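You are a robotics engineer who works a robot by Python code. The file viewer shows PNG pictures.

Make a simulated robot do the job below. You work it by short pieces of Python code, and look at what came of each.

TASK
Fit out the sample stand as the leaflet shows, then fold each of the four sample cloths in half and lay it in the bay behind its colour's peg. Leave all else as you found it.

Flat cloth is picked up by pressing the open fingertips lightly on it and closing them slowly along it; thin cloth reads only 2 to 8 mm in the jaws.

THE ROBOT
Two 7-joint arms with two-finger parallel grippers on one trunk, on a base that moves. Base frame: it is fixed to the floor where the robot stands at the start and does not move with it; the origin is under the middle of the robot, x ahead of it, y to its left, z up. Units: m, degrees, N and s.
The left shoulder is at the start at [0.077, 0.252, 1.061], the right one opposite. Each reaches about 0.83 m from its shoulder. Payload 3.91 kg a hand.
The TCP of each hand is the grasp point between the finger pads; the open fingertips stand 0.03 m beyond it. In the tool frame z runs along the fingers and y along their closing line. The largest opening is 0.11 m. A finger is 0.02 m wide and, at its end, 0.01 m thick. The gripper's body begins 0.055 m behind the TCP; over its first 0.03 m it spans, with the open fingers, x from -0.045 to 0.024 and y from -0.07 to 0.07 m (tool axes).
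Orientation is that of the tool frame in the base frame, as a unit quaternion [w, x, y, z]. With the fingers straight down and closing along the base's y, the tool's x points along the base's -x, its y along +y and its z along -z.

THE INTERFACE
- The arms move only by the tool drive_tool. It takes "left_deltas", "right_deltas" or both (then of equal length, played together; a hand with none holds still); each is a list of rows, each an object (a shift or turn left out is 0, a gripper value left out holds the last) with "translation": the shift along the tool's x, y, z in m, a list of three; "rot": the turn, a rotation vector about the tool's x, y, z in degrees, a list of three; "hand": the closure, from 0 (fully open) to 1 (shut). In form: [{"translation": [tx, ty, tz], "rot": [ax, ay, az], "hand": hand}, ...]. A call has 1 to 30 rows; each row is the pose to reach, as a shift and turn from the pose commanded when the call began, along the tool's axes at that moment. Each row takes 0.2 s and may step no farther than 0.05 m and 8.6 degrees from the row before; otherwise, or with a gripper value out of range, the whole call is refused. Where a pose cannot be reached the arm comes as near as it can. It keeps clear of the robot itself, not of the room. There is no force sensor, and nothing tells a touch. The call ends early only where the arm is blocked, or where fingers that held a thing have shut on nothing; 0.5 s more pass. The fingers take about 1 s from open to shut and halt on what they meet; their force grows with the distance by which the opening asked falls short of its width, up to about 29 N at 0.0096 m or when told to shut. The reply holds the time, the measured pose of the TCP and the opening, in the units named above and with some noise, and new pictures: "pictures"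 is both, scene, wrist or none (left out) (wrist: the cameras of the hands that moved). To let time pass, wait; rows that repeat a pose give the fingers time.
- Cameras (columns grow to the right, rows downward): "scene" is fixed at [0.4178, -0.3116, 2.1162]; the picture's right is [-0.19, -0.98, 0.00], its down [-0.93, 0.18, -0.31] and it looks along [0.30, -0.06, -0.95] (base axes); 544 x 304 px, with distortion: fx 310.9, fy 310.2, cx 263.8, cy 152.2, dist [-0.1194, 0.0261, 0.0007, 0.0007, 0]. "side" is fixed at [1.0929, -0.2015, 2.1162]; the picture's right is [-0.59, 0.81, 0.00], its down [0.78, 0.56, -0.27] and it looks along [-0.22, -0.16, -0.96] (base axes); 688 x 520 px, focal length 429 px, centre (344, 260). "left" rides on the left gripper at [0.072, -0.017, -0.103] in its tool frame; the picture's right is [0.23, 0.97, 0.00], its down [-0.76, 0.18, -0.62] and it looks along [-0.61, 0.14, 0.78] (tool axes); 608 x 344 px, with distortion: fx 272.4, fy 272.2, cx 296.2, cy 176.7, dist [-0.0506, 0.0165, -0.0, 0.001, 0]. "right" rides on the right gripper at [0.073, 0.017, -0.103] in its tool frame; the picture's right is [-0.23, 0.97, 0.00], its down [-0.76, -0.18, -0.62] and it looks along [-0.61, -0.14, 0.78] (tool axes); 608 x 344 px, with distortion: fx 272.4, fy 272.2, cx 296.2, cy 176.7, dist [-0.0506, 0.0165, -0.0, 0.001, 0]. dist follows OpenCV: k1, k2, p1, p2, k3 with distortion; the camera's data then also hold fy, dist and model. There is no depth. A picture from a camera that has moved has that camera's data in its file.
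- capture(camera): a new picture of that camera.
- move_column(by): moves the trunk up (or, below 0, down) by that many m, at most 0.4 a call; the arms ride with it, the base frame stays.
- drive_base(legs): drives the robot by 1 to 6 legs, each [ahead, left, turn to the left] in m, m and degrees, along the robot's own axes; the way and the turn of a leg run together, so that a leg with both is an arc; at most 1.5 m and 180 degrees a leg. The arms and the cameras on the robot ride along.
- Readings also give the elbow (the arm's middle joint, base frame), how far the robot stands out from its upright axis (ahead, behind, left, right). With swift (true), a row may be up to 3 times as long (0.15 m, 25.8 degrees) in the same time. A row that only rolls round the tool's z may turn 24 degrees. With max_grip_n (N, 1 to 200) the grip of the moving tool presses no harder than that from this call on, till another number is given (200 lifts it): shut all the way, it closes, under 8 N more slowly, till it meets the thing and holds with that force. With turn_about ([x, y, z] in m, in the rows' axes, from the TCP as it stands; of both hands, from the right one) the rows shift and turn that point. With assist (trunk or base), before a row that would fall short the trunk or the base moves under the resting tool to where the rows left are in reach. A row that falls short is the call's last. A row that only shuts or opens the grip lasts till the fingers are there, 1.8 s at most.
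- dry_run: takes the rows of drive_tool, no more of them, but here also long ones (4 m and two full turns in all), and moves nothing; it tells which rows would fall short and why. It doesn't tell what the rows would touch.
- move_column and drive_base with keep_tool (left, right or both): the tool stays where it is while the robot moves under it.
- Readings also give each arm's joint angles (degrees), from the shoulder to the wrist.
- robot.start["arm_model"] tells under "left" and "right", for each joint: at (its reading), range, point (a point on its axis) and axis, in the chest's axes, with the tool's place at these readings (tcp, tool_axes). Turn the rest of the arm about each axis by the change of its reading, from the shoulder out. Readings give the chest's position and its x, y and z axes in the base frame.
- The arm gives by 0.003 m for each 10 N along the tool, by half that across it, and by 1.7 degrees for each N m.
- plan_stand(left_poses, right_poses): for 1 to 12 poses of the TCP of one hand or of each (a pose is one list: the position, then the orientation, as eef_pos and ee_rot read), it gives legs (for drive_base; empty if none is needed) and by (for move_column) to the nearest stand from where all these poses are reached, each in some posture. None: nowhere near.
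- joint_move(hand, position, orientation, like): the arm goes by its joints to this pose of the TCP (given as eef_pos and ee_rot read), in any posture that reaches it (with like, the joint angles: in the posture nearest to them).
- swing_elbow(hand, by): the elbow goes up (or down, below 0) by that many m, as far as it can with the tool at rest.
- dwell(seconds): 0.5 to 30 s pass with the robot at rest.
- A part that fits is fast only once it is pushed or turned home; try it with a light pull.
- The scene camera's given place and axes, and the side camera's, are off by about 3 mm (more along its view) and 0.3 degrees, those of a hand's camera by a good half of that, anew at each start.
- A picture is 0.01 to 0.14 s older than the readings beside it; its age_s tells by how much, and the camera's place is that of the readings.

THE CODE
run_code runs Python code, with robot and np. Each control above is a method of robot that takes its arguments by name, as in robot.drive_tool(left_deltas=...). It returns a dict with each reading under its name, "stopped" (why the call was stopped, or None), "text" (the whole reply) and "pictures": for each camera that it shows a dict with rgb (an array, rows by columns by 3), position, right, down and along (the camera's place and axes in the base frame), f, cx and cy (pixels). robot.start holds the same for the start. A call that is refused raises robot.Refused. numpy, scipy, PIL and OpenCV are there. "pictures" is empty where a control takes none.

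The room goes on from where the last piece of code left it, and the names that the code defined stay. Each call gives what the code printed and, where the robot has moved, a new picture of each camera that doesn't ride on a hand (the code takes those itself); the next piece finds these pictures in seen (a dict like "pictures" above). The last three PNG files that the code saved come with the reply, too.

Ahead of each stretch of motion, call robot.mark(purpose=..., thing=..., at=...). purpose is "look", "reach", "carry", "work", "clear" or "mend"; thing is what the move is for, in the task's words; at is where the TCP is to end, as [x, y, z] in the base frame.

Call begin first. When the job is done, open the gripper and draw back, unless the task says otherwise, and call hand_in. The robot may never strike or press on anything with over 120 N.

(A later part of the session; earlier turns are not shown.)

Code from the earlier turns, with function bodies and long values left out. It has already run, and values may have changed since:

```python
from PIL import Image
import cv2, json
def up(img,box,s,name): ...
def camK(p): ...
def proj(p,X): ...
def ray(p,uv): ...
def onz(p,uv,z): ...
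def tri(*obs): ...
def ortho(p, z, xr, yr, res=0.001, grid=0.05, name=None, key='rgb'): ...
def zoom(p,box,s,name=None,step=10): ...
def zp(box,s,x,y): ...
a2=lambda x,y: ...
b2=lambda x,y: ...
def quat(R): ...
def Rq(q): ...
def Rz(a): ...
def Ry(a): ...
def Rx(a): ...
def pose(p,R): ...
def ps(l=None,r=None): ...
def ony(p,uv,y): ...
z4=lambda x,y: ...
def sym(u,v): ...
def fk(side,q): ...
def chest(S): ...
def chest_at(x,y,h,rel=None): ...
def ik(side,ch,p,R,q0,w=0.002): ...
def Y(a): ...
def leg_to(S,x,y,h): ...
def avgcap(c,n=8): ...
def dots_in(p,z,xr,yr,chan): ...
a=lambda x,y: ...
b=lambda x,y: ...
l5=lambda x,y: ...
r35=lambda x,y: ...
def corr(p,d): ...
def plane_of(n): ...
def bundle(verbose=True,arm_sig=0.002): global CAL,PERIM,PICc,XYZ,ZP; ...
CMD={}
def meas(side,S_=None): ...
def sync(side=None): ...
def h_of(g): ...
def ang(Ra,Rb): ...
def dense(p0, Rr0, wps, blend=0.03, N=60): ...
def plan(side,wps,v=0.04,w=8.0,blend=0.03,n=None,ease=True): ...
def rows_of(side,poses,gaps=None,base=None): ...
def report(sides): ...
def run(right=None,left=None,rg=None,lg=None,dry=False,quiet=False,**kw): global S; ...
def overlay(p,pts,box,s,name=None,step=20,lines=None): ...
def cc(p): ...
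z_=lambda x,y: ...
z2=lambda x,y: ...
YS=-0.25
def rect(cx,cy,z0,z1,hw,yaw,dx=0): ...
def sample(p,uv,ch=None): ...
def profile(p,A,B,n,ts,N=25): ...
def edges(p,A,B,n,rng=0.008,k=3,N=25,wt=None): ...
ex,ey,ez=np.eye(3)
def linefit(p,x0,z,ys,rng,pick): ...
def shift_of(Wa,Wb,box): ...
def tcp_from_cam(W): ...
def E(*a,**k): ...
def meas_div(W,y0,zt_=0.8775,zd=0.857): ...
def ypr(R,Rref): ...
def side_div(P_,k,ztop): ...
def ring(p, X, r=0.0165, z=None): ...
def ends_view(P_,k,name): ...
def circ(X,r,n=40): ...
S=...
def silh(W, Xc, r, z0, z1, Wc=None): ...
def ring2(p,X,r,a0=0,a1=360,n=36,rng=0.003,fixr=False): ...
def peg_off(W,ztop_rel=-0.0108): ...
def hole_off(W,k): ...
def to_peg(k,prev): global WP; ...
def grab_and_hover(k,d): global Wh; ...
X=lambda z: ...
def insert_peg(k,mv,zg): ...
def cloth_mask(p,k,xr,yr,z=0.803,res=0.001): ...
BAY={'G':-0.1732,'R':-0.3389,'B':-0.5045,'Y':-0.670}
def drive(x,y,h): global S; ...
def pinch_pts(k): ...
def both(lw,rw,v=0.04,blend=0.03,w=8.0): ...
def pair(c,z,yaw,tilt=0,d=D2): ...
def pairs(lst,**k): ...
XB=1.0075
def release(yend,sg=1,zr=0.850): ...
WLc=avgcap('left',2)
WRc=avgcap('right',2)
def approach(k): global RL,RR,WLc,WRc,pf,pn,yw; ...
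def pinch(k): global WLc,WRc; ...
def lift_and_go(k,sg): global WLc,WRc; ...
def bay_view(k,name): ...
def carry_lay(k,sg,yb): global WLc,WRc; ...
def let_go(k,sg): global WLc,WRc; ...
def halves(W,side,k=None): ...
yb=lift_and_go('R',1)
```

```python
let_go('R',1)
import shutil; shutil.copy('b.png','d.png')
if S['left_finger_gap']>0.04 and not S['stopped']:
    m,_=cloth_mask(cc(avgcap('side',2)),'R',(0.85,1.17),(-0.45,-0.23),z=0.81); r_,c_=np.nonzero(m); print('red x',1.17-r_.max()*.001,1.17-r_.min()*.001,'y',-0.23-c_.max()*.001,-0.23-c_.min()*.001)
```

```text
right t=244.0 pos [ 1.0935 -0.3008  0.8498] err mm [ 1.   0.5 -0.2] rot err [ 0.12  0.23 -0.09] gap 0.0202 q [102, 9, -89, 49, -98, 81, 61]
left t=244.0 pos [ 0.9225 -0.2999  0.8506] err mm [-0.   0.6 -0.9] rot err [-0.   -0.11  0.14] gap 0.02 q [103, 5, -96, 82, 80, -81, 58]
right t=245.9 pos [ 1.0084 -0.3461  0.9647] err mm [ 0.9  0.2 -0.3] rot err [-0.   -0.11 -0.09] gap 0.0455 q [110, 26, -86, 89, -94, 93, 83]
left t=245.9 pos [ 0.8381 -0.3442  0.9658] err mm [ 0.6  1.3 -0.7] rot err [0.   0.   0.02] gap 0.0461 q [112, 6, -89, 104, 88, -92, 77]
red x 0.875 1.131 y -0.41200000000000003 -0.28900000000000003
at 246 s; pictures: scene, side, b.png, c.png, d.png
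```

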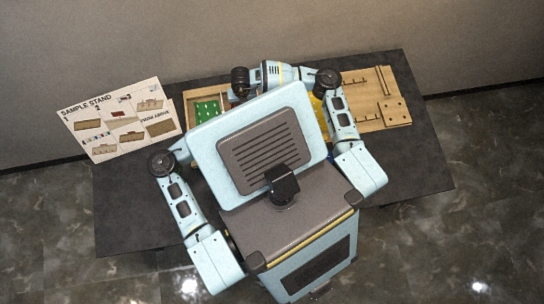

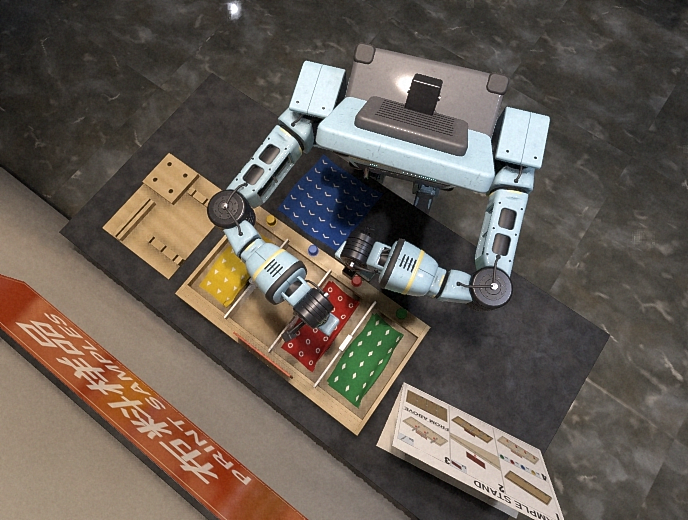

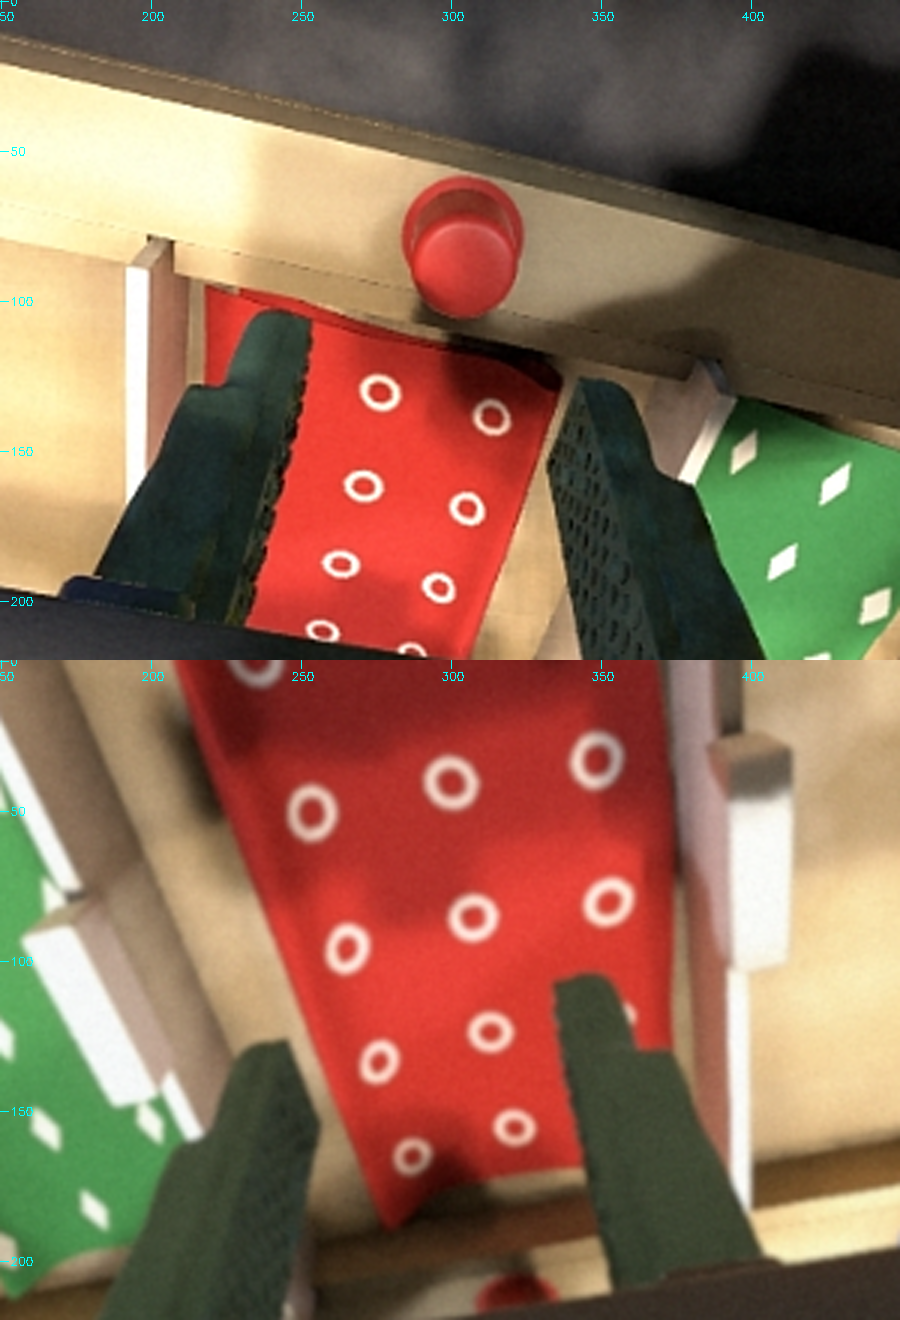

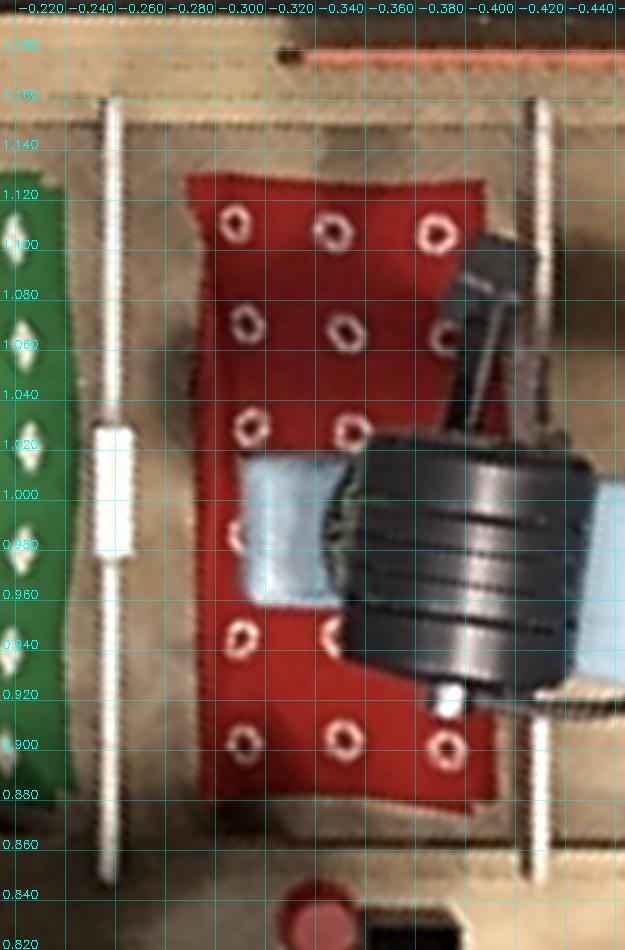

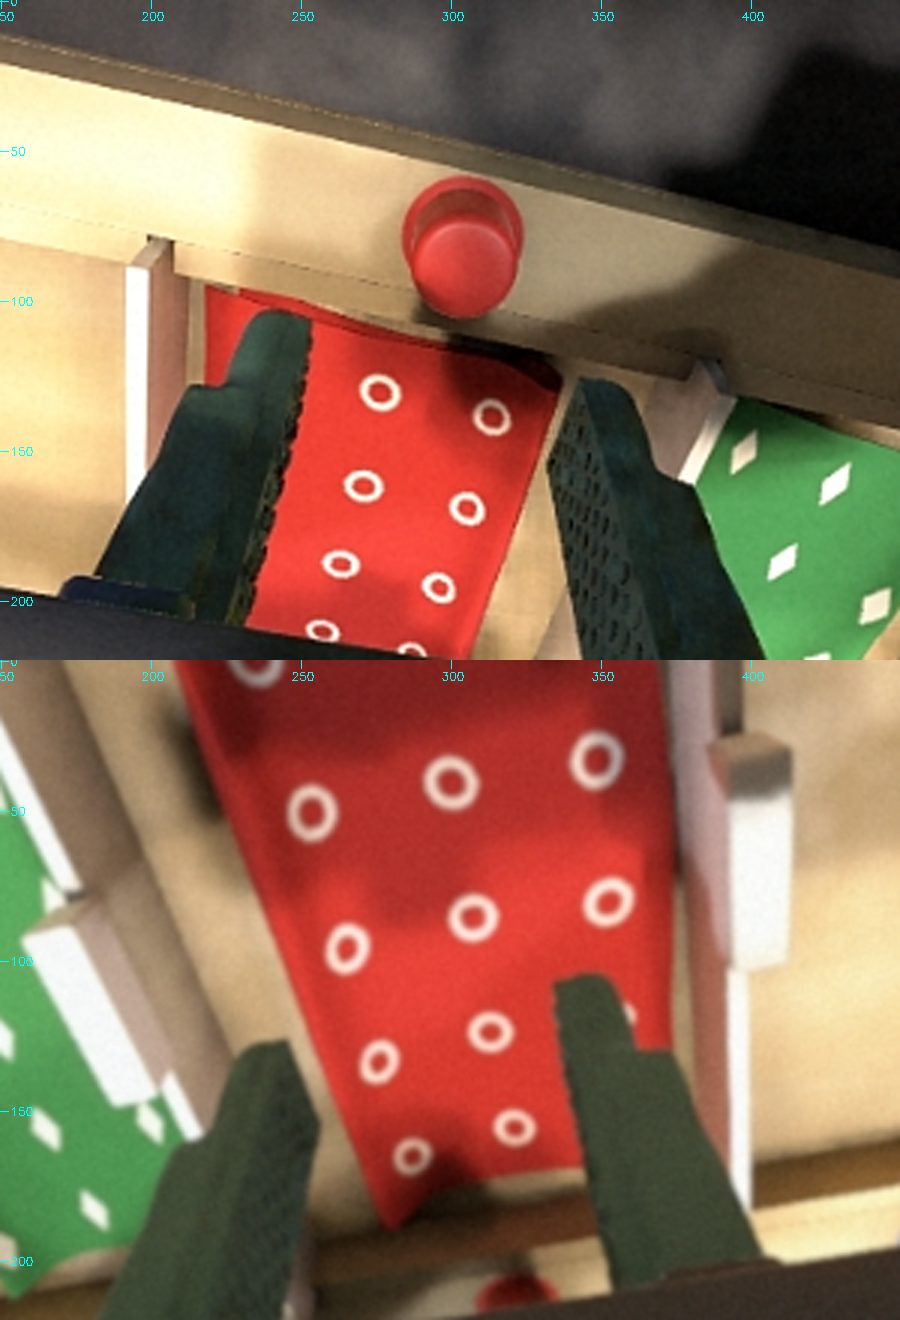

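```python
approach('B')
el,er_=[(meas(s)[0]-CMD[s][0])[2] for s in ('left','right')]
if not S['stopped'] and 0.0005<el<0.004 and 0.0003<er_<0.004 and meas('left')[0][2]<0.836: pinch('B')
```

```text
base [0.2105, -0.6499, 20.4] None [0.5829, -0.5692, 0.9658] [0.7534, -0.5703, 0.9644] 0.0461 0.0455
8 rows: every row is in reach
right t=250.4 pos [ 0.7505 -0.5733  0.8298] err mm [-0.3 -0.   1.3] rot err [-0.   -0.11  0.23] gap 0.0455 q [98, 25, -91, 84, -104, 81, 82]
left t=250.4 pos [ 0.581  -0.5694  0.8332] err mm [ 0.1 -0.2  2. ] rot err [ 0.23 -0.12  0.23] gap 0.0461 q [100, 5, -100, 98, 74, -82, 74]
right t=260.0 pos [ 0.7505 -0.5733  0.8298] err mm [-0.3 -0.   1.7] rot err [0.   0.11 0.12] gap 0.0022 q [98, 25, -91, 84, -104, 81, 82]
left t=260.0 pos [ 0.581  -0.5694  0.8332] err mm [ 0.1 -0.2  1.7] rot err [0.   0.11 0.  ] gap 0.002 q [100, 5, -99, 98, 74, -82, 74]
near (left,right) [109.0, 110.0] far [110.0, 106.8]
at 260 s; pictures: scene, side, a.png
```

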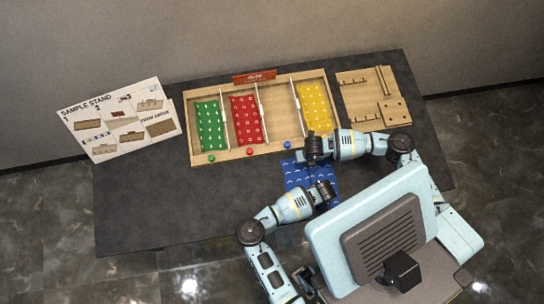

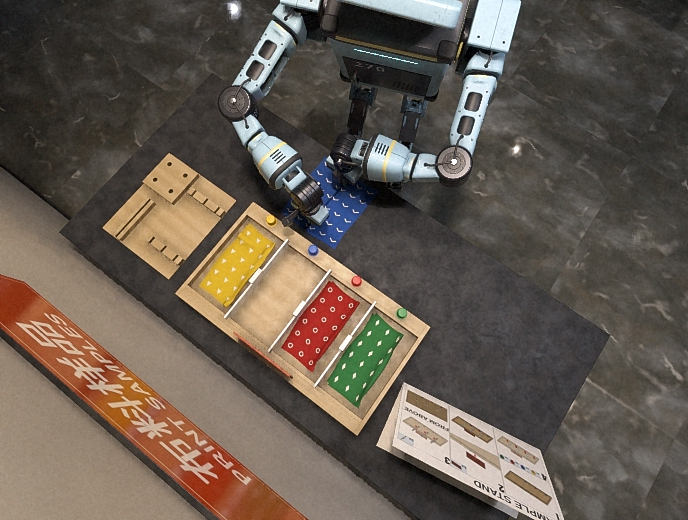

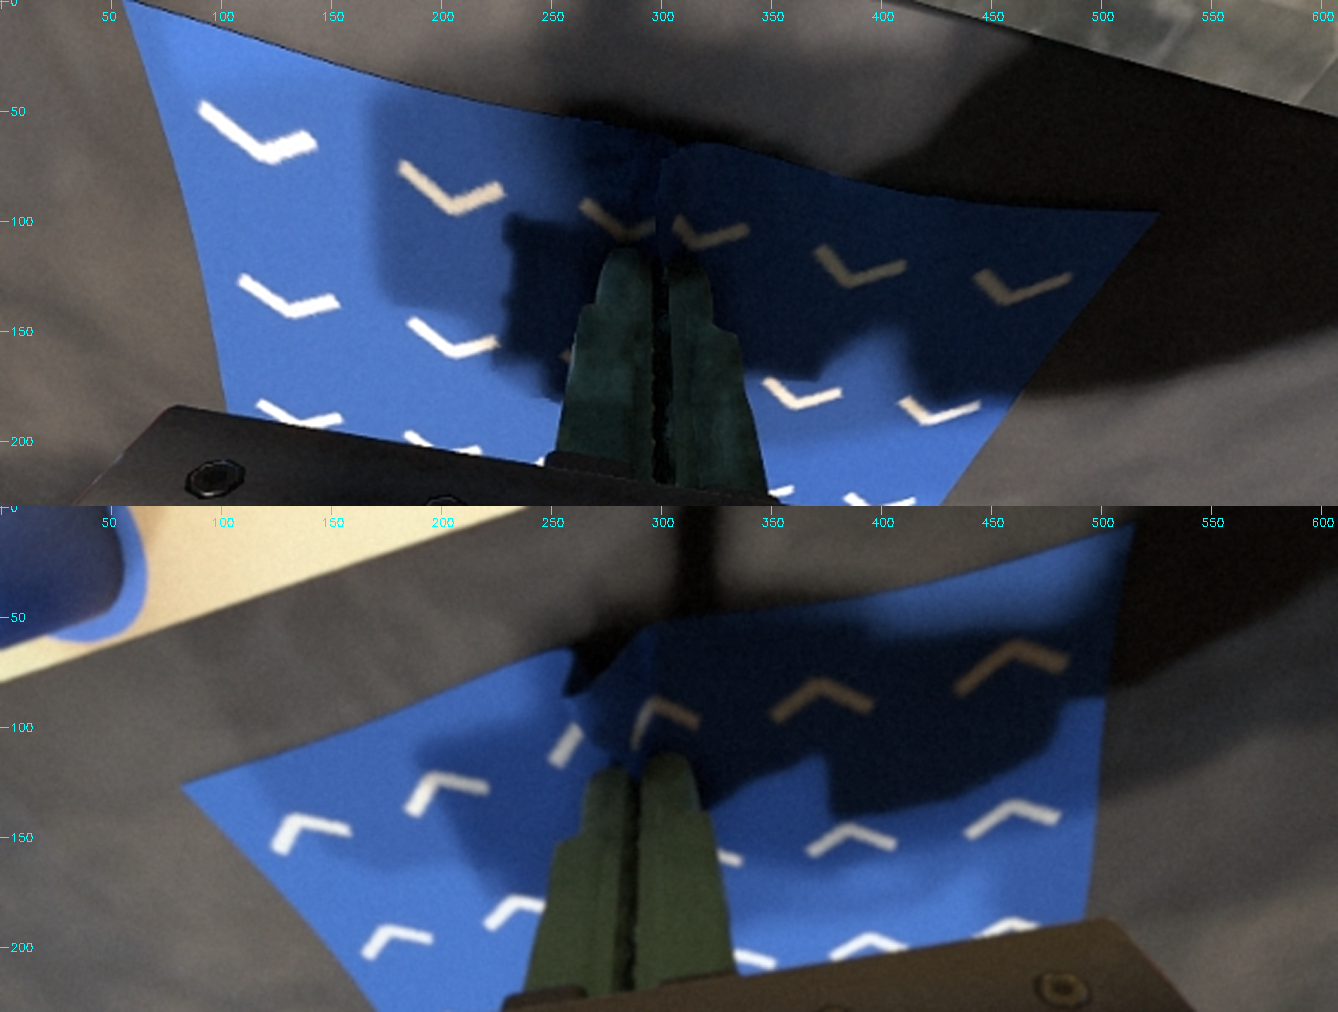

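```python
yb=lift_and_go('B',1); shutil.copy('a.png','d.png')
def blue_frac(W):
    h=cv2.cvtColor(W['rgb'][30:105,270:325],cv2.COLOR_RGB2HSV); return float(((h[...,0]>100)&(h[...,0]<125)&(h[...,1]>110)).mean())
print(blue_frac(WLc),blue_frac(WRc))
if yb and min(S['left_finger_gap'],S['right_finger_gap'])>0.0015 and 0.08<blue_frac(WLc)<0.8 and 0.08<blue_frac(WRc)<0.8:
    carry_lay('B',1,yb)
```

```text
11 rows: every row is in reach
right t=263.4 pos [ 0.8237 -0.6126  1.0338] err mm [ 0.9 -0.1 -1.2] rot err [ 0.    0.11 -0.09] gap 0.0022 q [116, 28, -82, 76, -90, 99, 69]
left t=263.4 pos [ 0.6525 -0.6114  1.0359] err mm [-0.3  0.3 -0.6] rot err [-0.23 -0.11 -0.21] gap 0.002 q [118, -6, -83, 80, 93, -97, 66]
0.2589090909090909 0.43975757575757574
base [0.4684, -0.588, 20.5] None [0.9106, -0.5499, 1.0358] [1.081, -0.5507, 1.0345] 0.002 0.0022
13 rows: every row is in reach
right t=270.1 pos [ 1.0926 -0.4681  0.8494] err mm [ 0.1 -0.2 -0.6] rot err [ 0.11  0.11 -0.09] gap 0.0022 q [101, 11, -88, 52, -100, 82, 62]
left t=270.1 pos [ 0.9228 -0.4668  0.8509] err mm [ 0.3  0.3 -0.6] rot err [-0.12 -0.23  0.14] gap 0.002 q [103, 5, -96, 82, 79, -81, 59]
at 270 s; pictures: scene, side, d.png, a.png, b.png
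```

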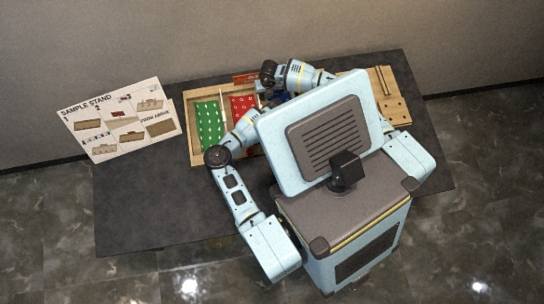

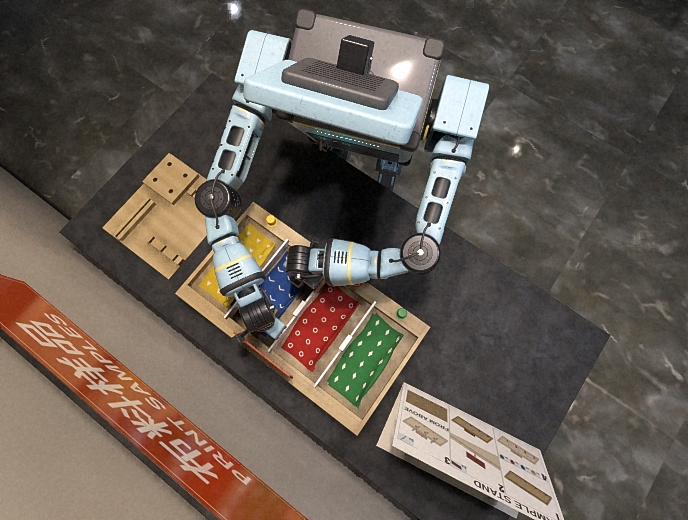

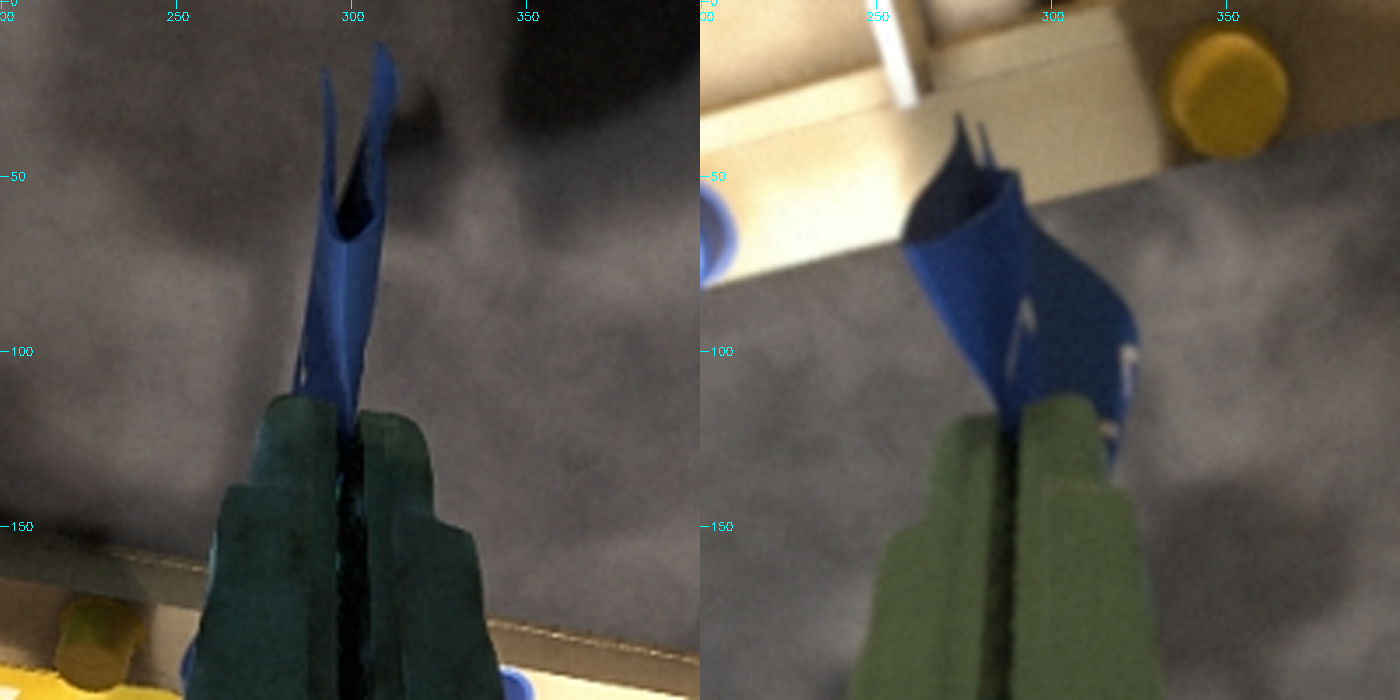

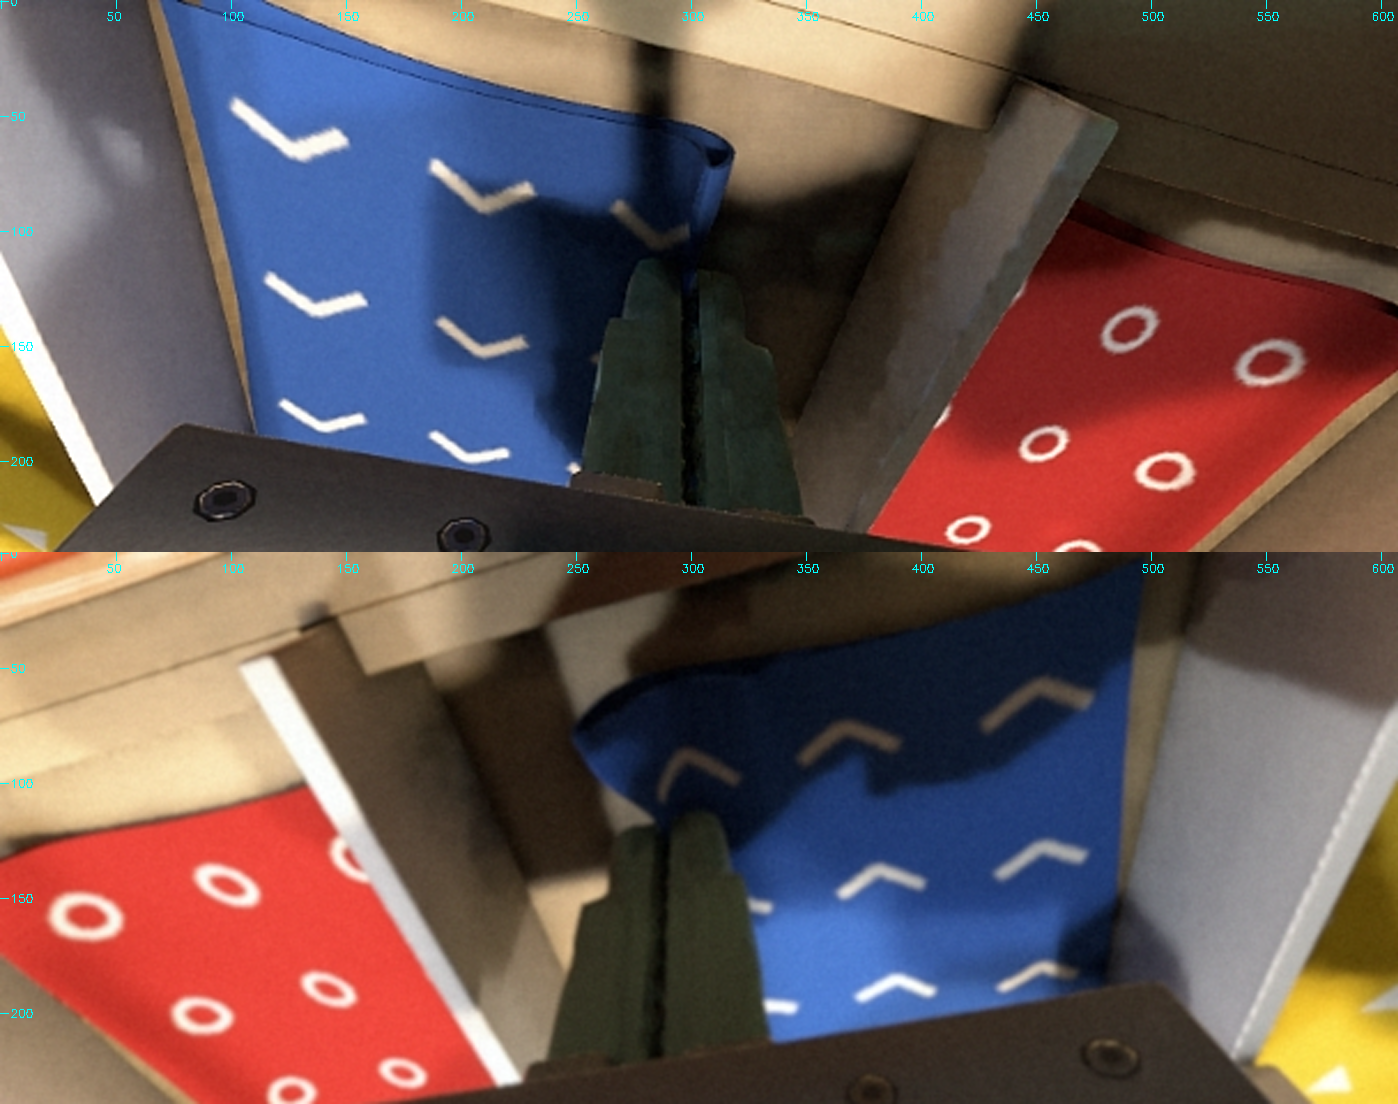

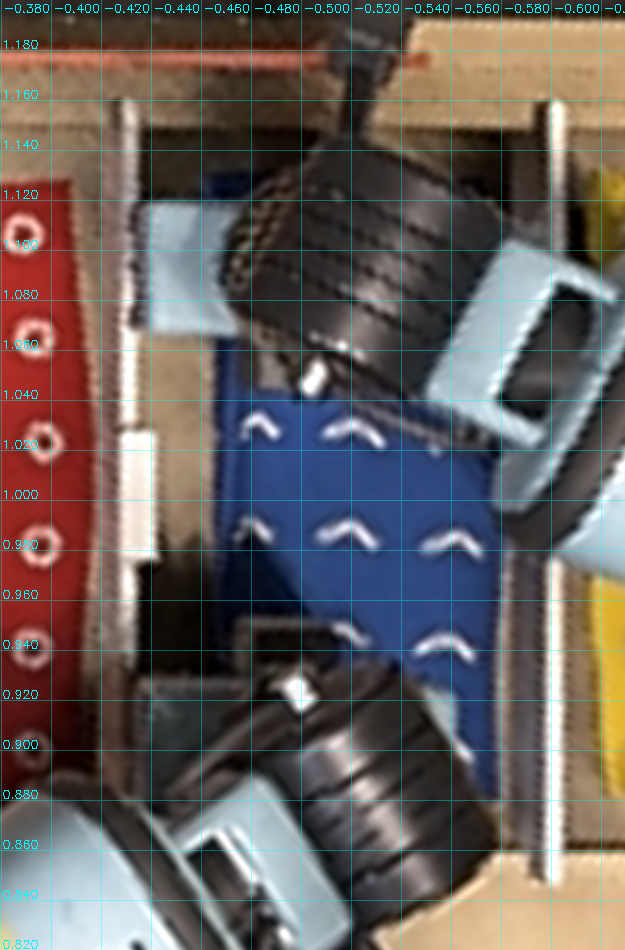

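```python
b=BAY['B']
robot.mark(purpose='clear',thing='blue cloth',at=[0.72,b,1.02])
release(b+0.039)
pl_,pr_=pairs([([XB,b+0.043],0.868,YS),([XB,b+0.038],0.93,YS),([XB-0.085,b],1.02,YS)],v=0.03,blend=0.02)
g=[0.02,0.02,0.02,0.02,0.04,0.06,0.085,0.11]
run(left=pl_,right=pr_,lg=g,rg=g)
WLf=avgcap('left',3); WRf=avgcap('right',3)
Image.fromarray(np.vstack([zoom(W,(0,0,608,240),2.3,None,50) for W in (WLf,WRf)])).save('a.png')
x0,y0,h0=S['robot x, y, heading']
drive(x0-0.3,y0,h0)
SDf=avgcap('side',8); SCf=avgcap('scene',8)
ortho(cc(SDf),0.81,(0.79,1.22),(-0.79,-0.05),res=0.0005,name='b.png',grid=0)
zoom(SCf,(170,55,425,175),5.5,'c.png',0);
```

```text
right t=270.7 pos [ 1.0931 -0.4663  0.8494] err mm [ 0.6 -0.4 -0.6] rot err [ 0.11  0.11 -0.09] gap 0.0202 q [101, 10, -88, 51, -100, 82, 62]
left t=270.7 pos [ 0.9231 -0.4647  0.851 ] err mm [ 0.6  0.4 -0.5] rot err [-0.11 -0.11  0.14] gap 0.02 q [103, 5, -96, 83, 79, -81, 59]
right t=272.8 pos [ 1.0081 -0.5049  1.0198] err mm [ 0.6 -0.  -0.2] rot err [ 0.    0.   -0.21] gap 0.1094 q [114, 25, -81, 88, -91, 99, 84]
left t=272.8 pos [ 0.8375 -0.5043  1.0206] err mm [-0.  -0.2 -0.9] rot err [-0.12 -0.23  0.25] gap 0.11 q [117, 6, -84, 104, 94, -95, 78]
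base [0.1679, -0.5863, 20.5] None [0.5379, -0.5042, 1.0213] [0.7081, -0.5051, 1.0198] 0.11 0.1094
at 275 s; pictures: scene, side, a.png, b.png, c.png
```

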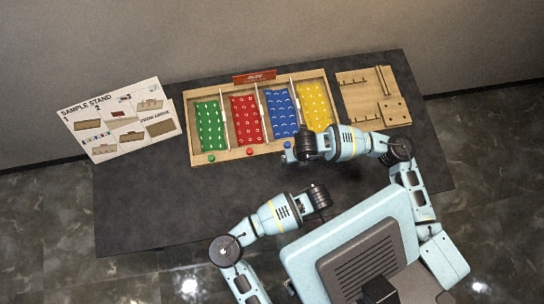

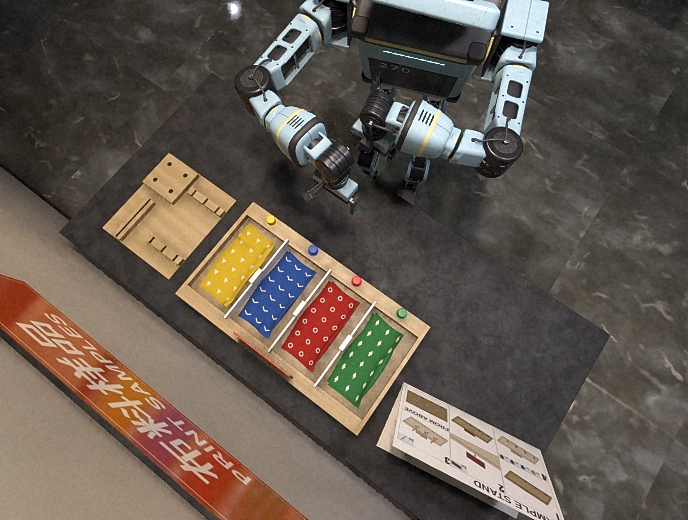

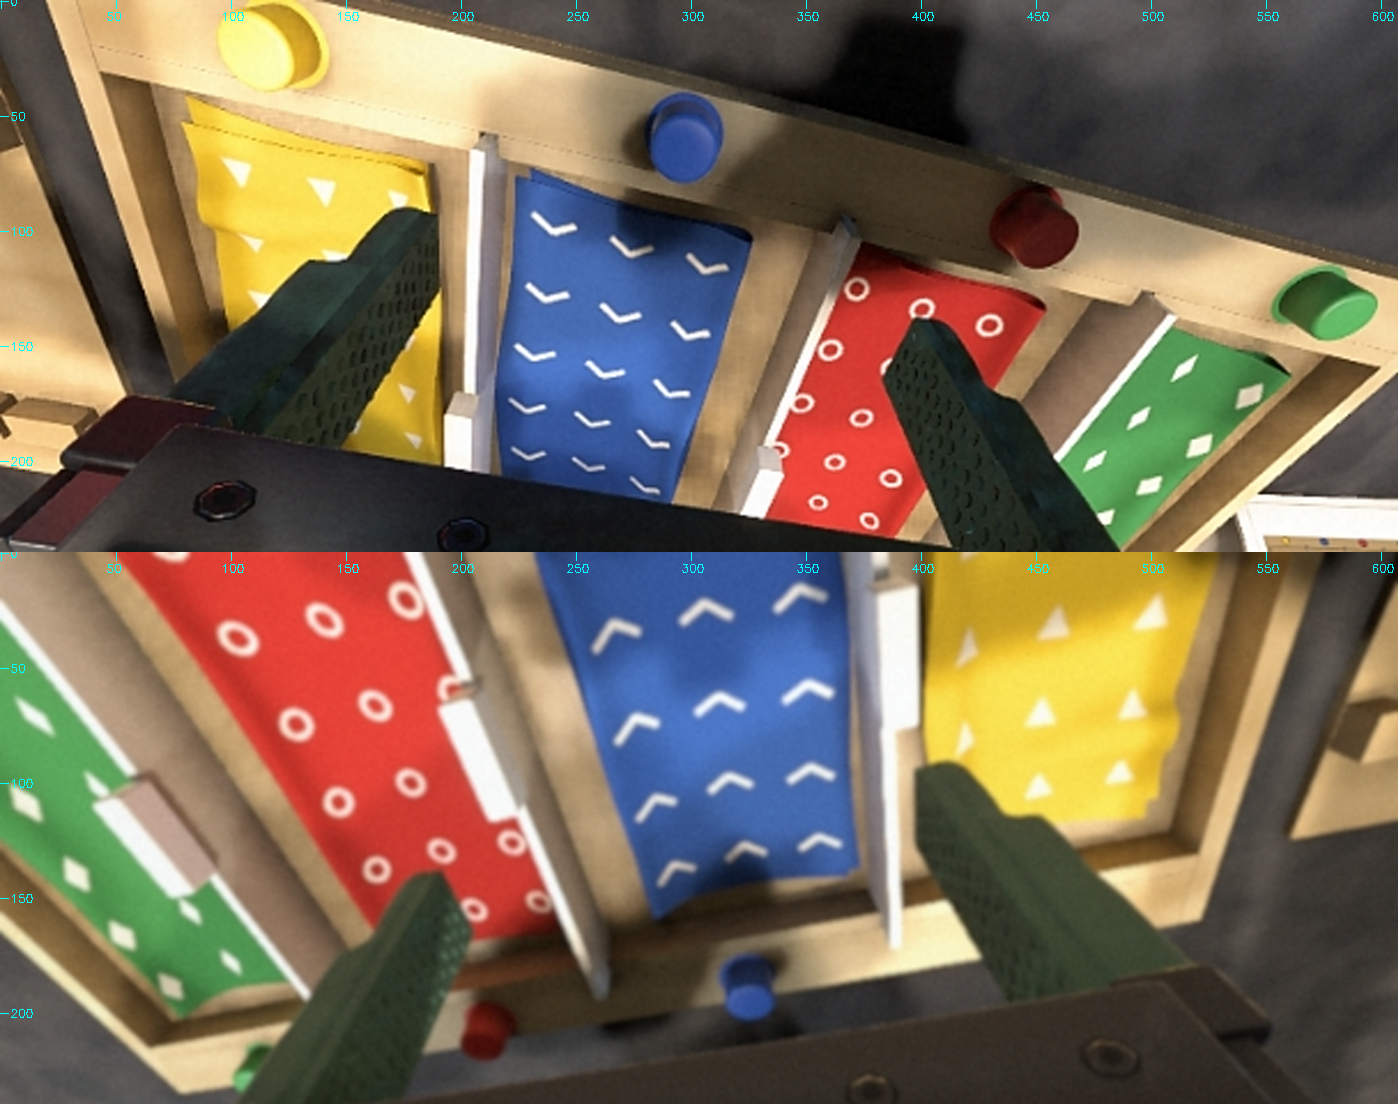

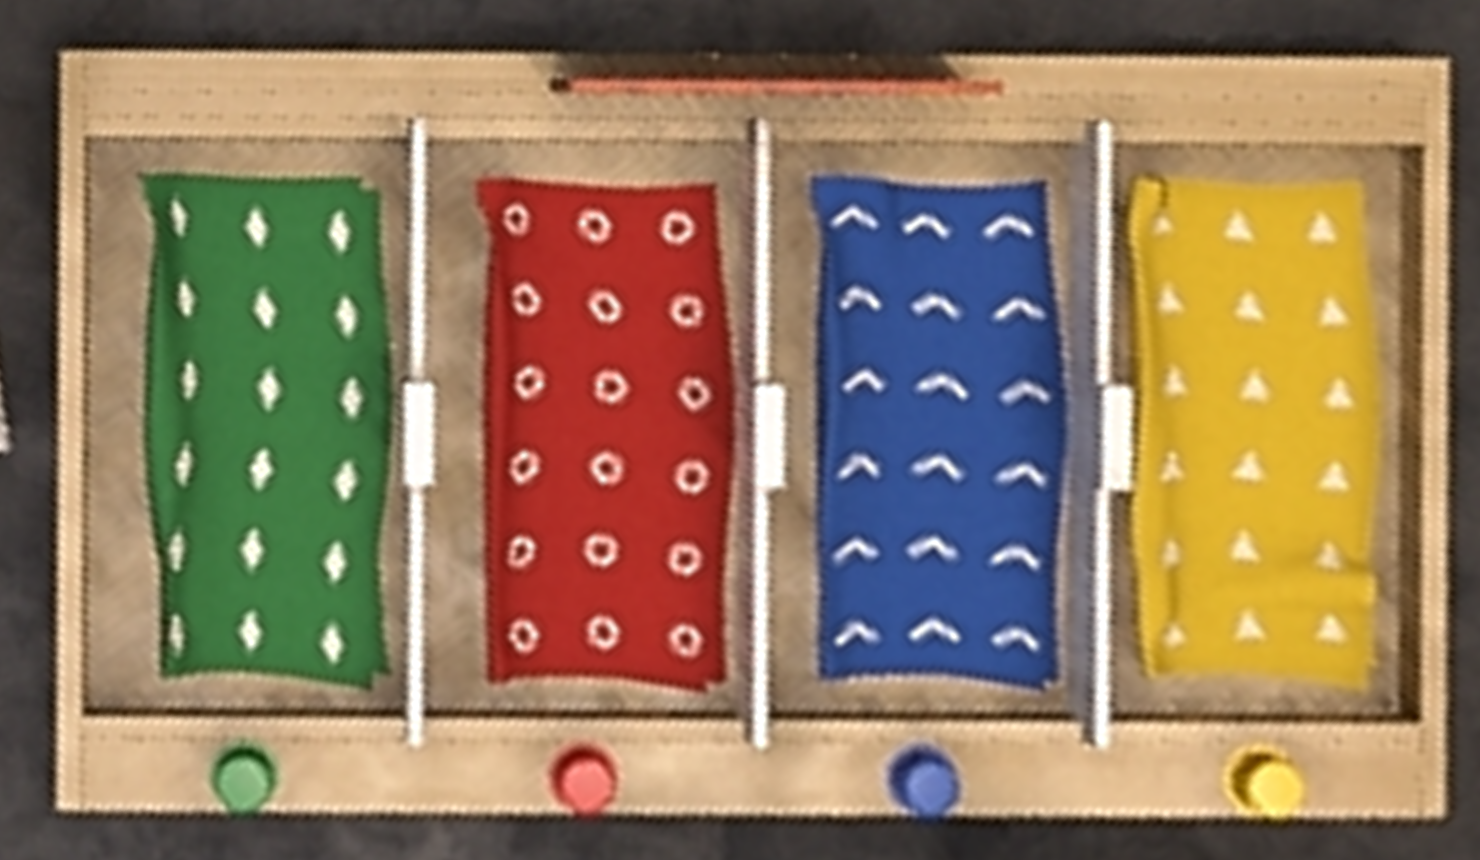

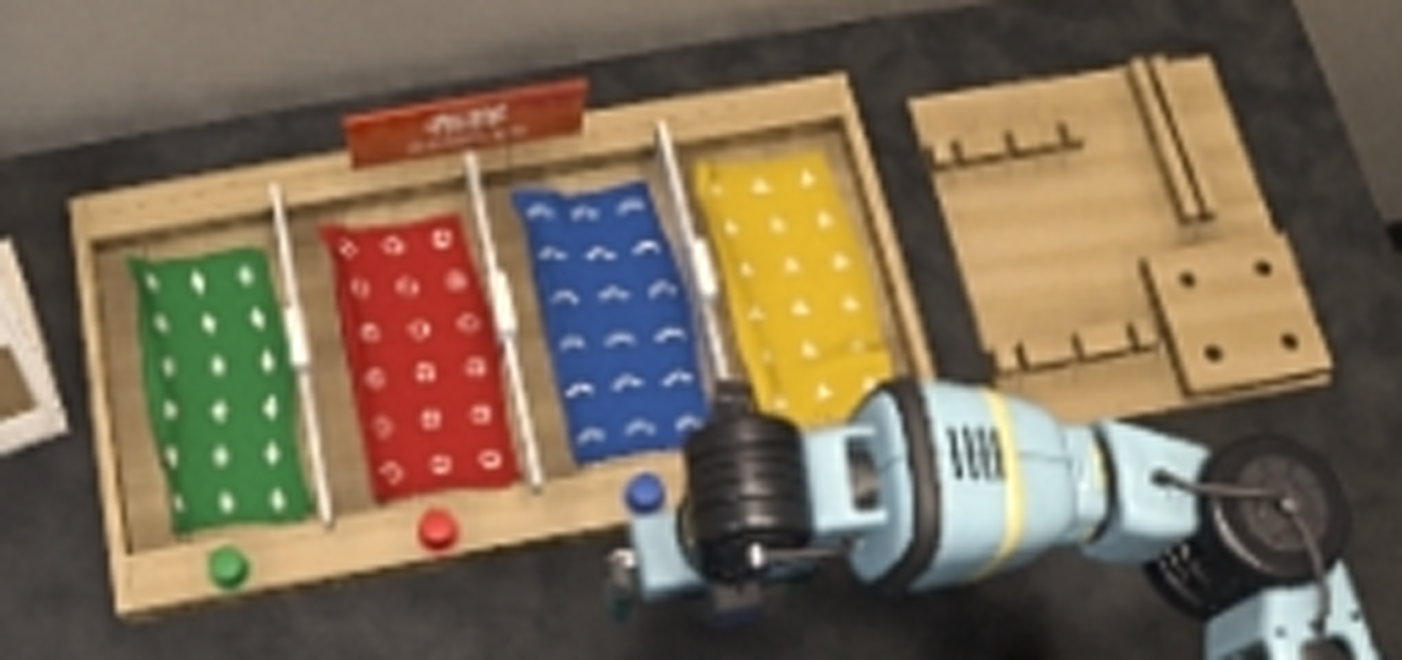

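```python
from PIL import Image
for c in ["side","scene"]:
    r = robot.capture(camera=c)
    im = Image.fromarray(r["pictures"][c]["rgb"])
    im = im.resize((im.width*2, im.height*2), Image.LANCZOS)
    im.save(f"final_{c}.png")
print(r["text"][:1500])
```

```text
taken
at 275 s; pictures: final_side.png, final_scene.png
```

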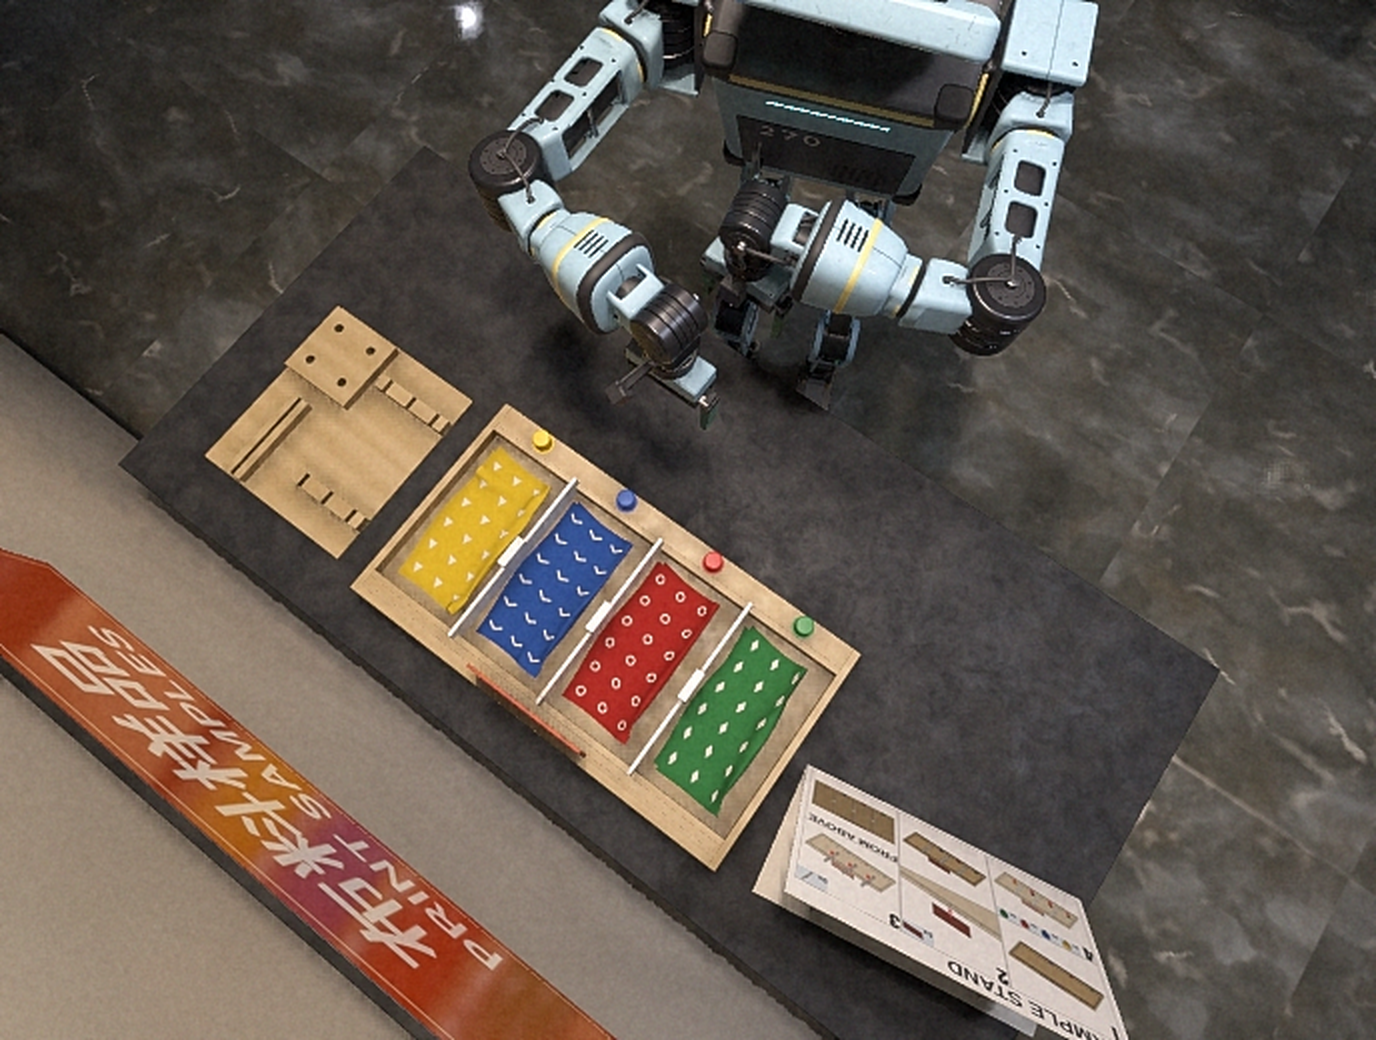

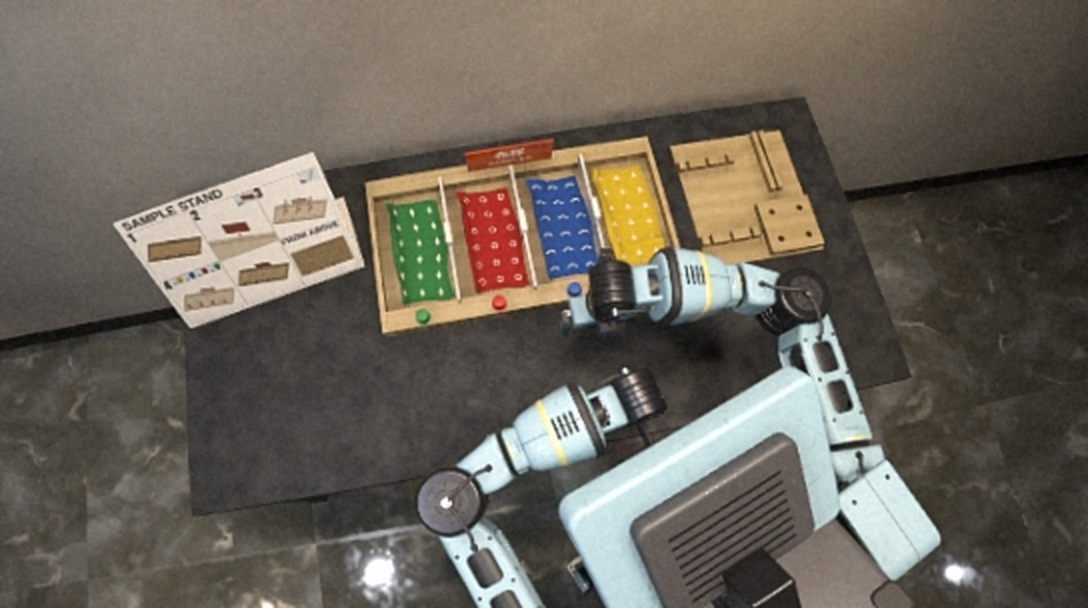

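Request:
hand_in()

```text
Handed in.
```

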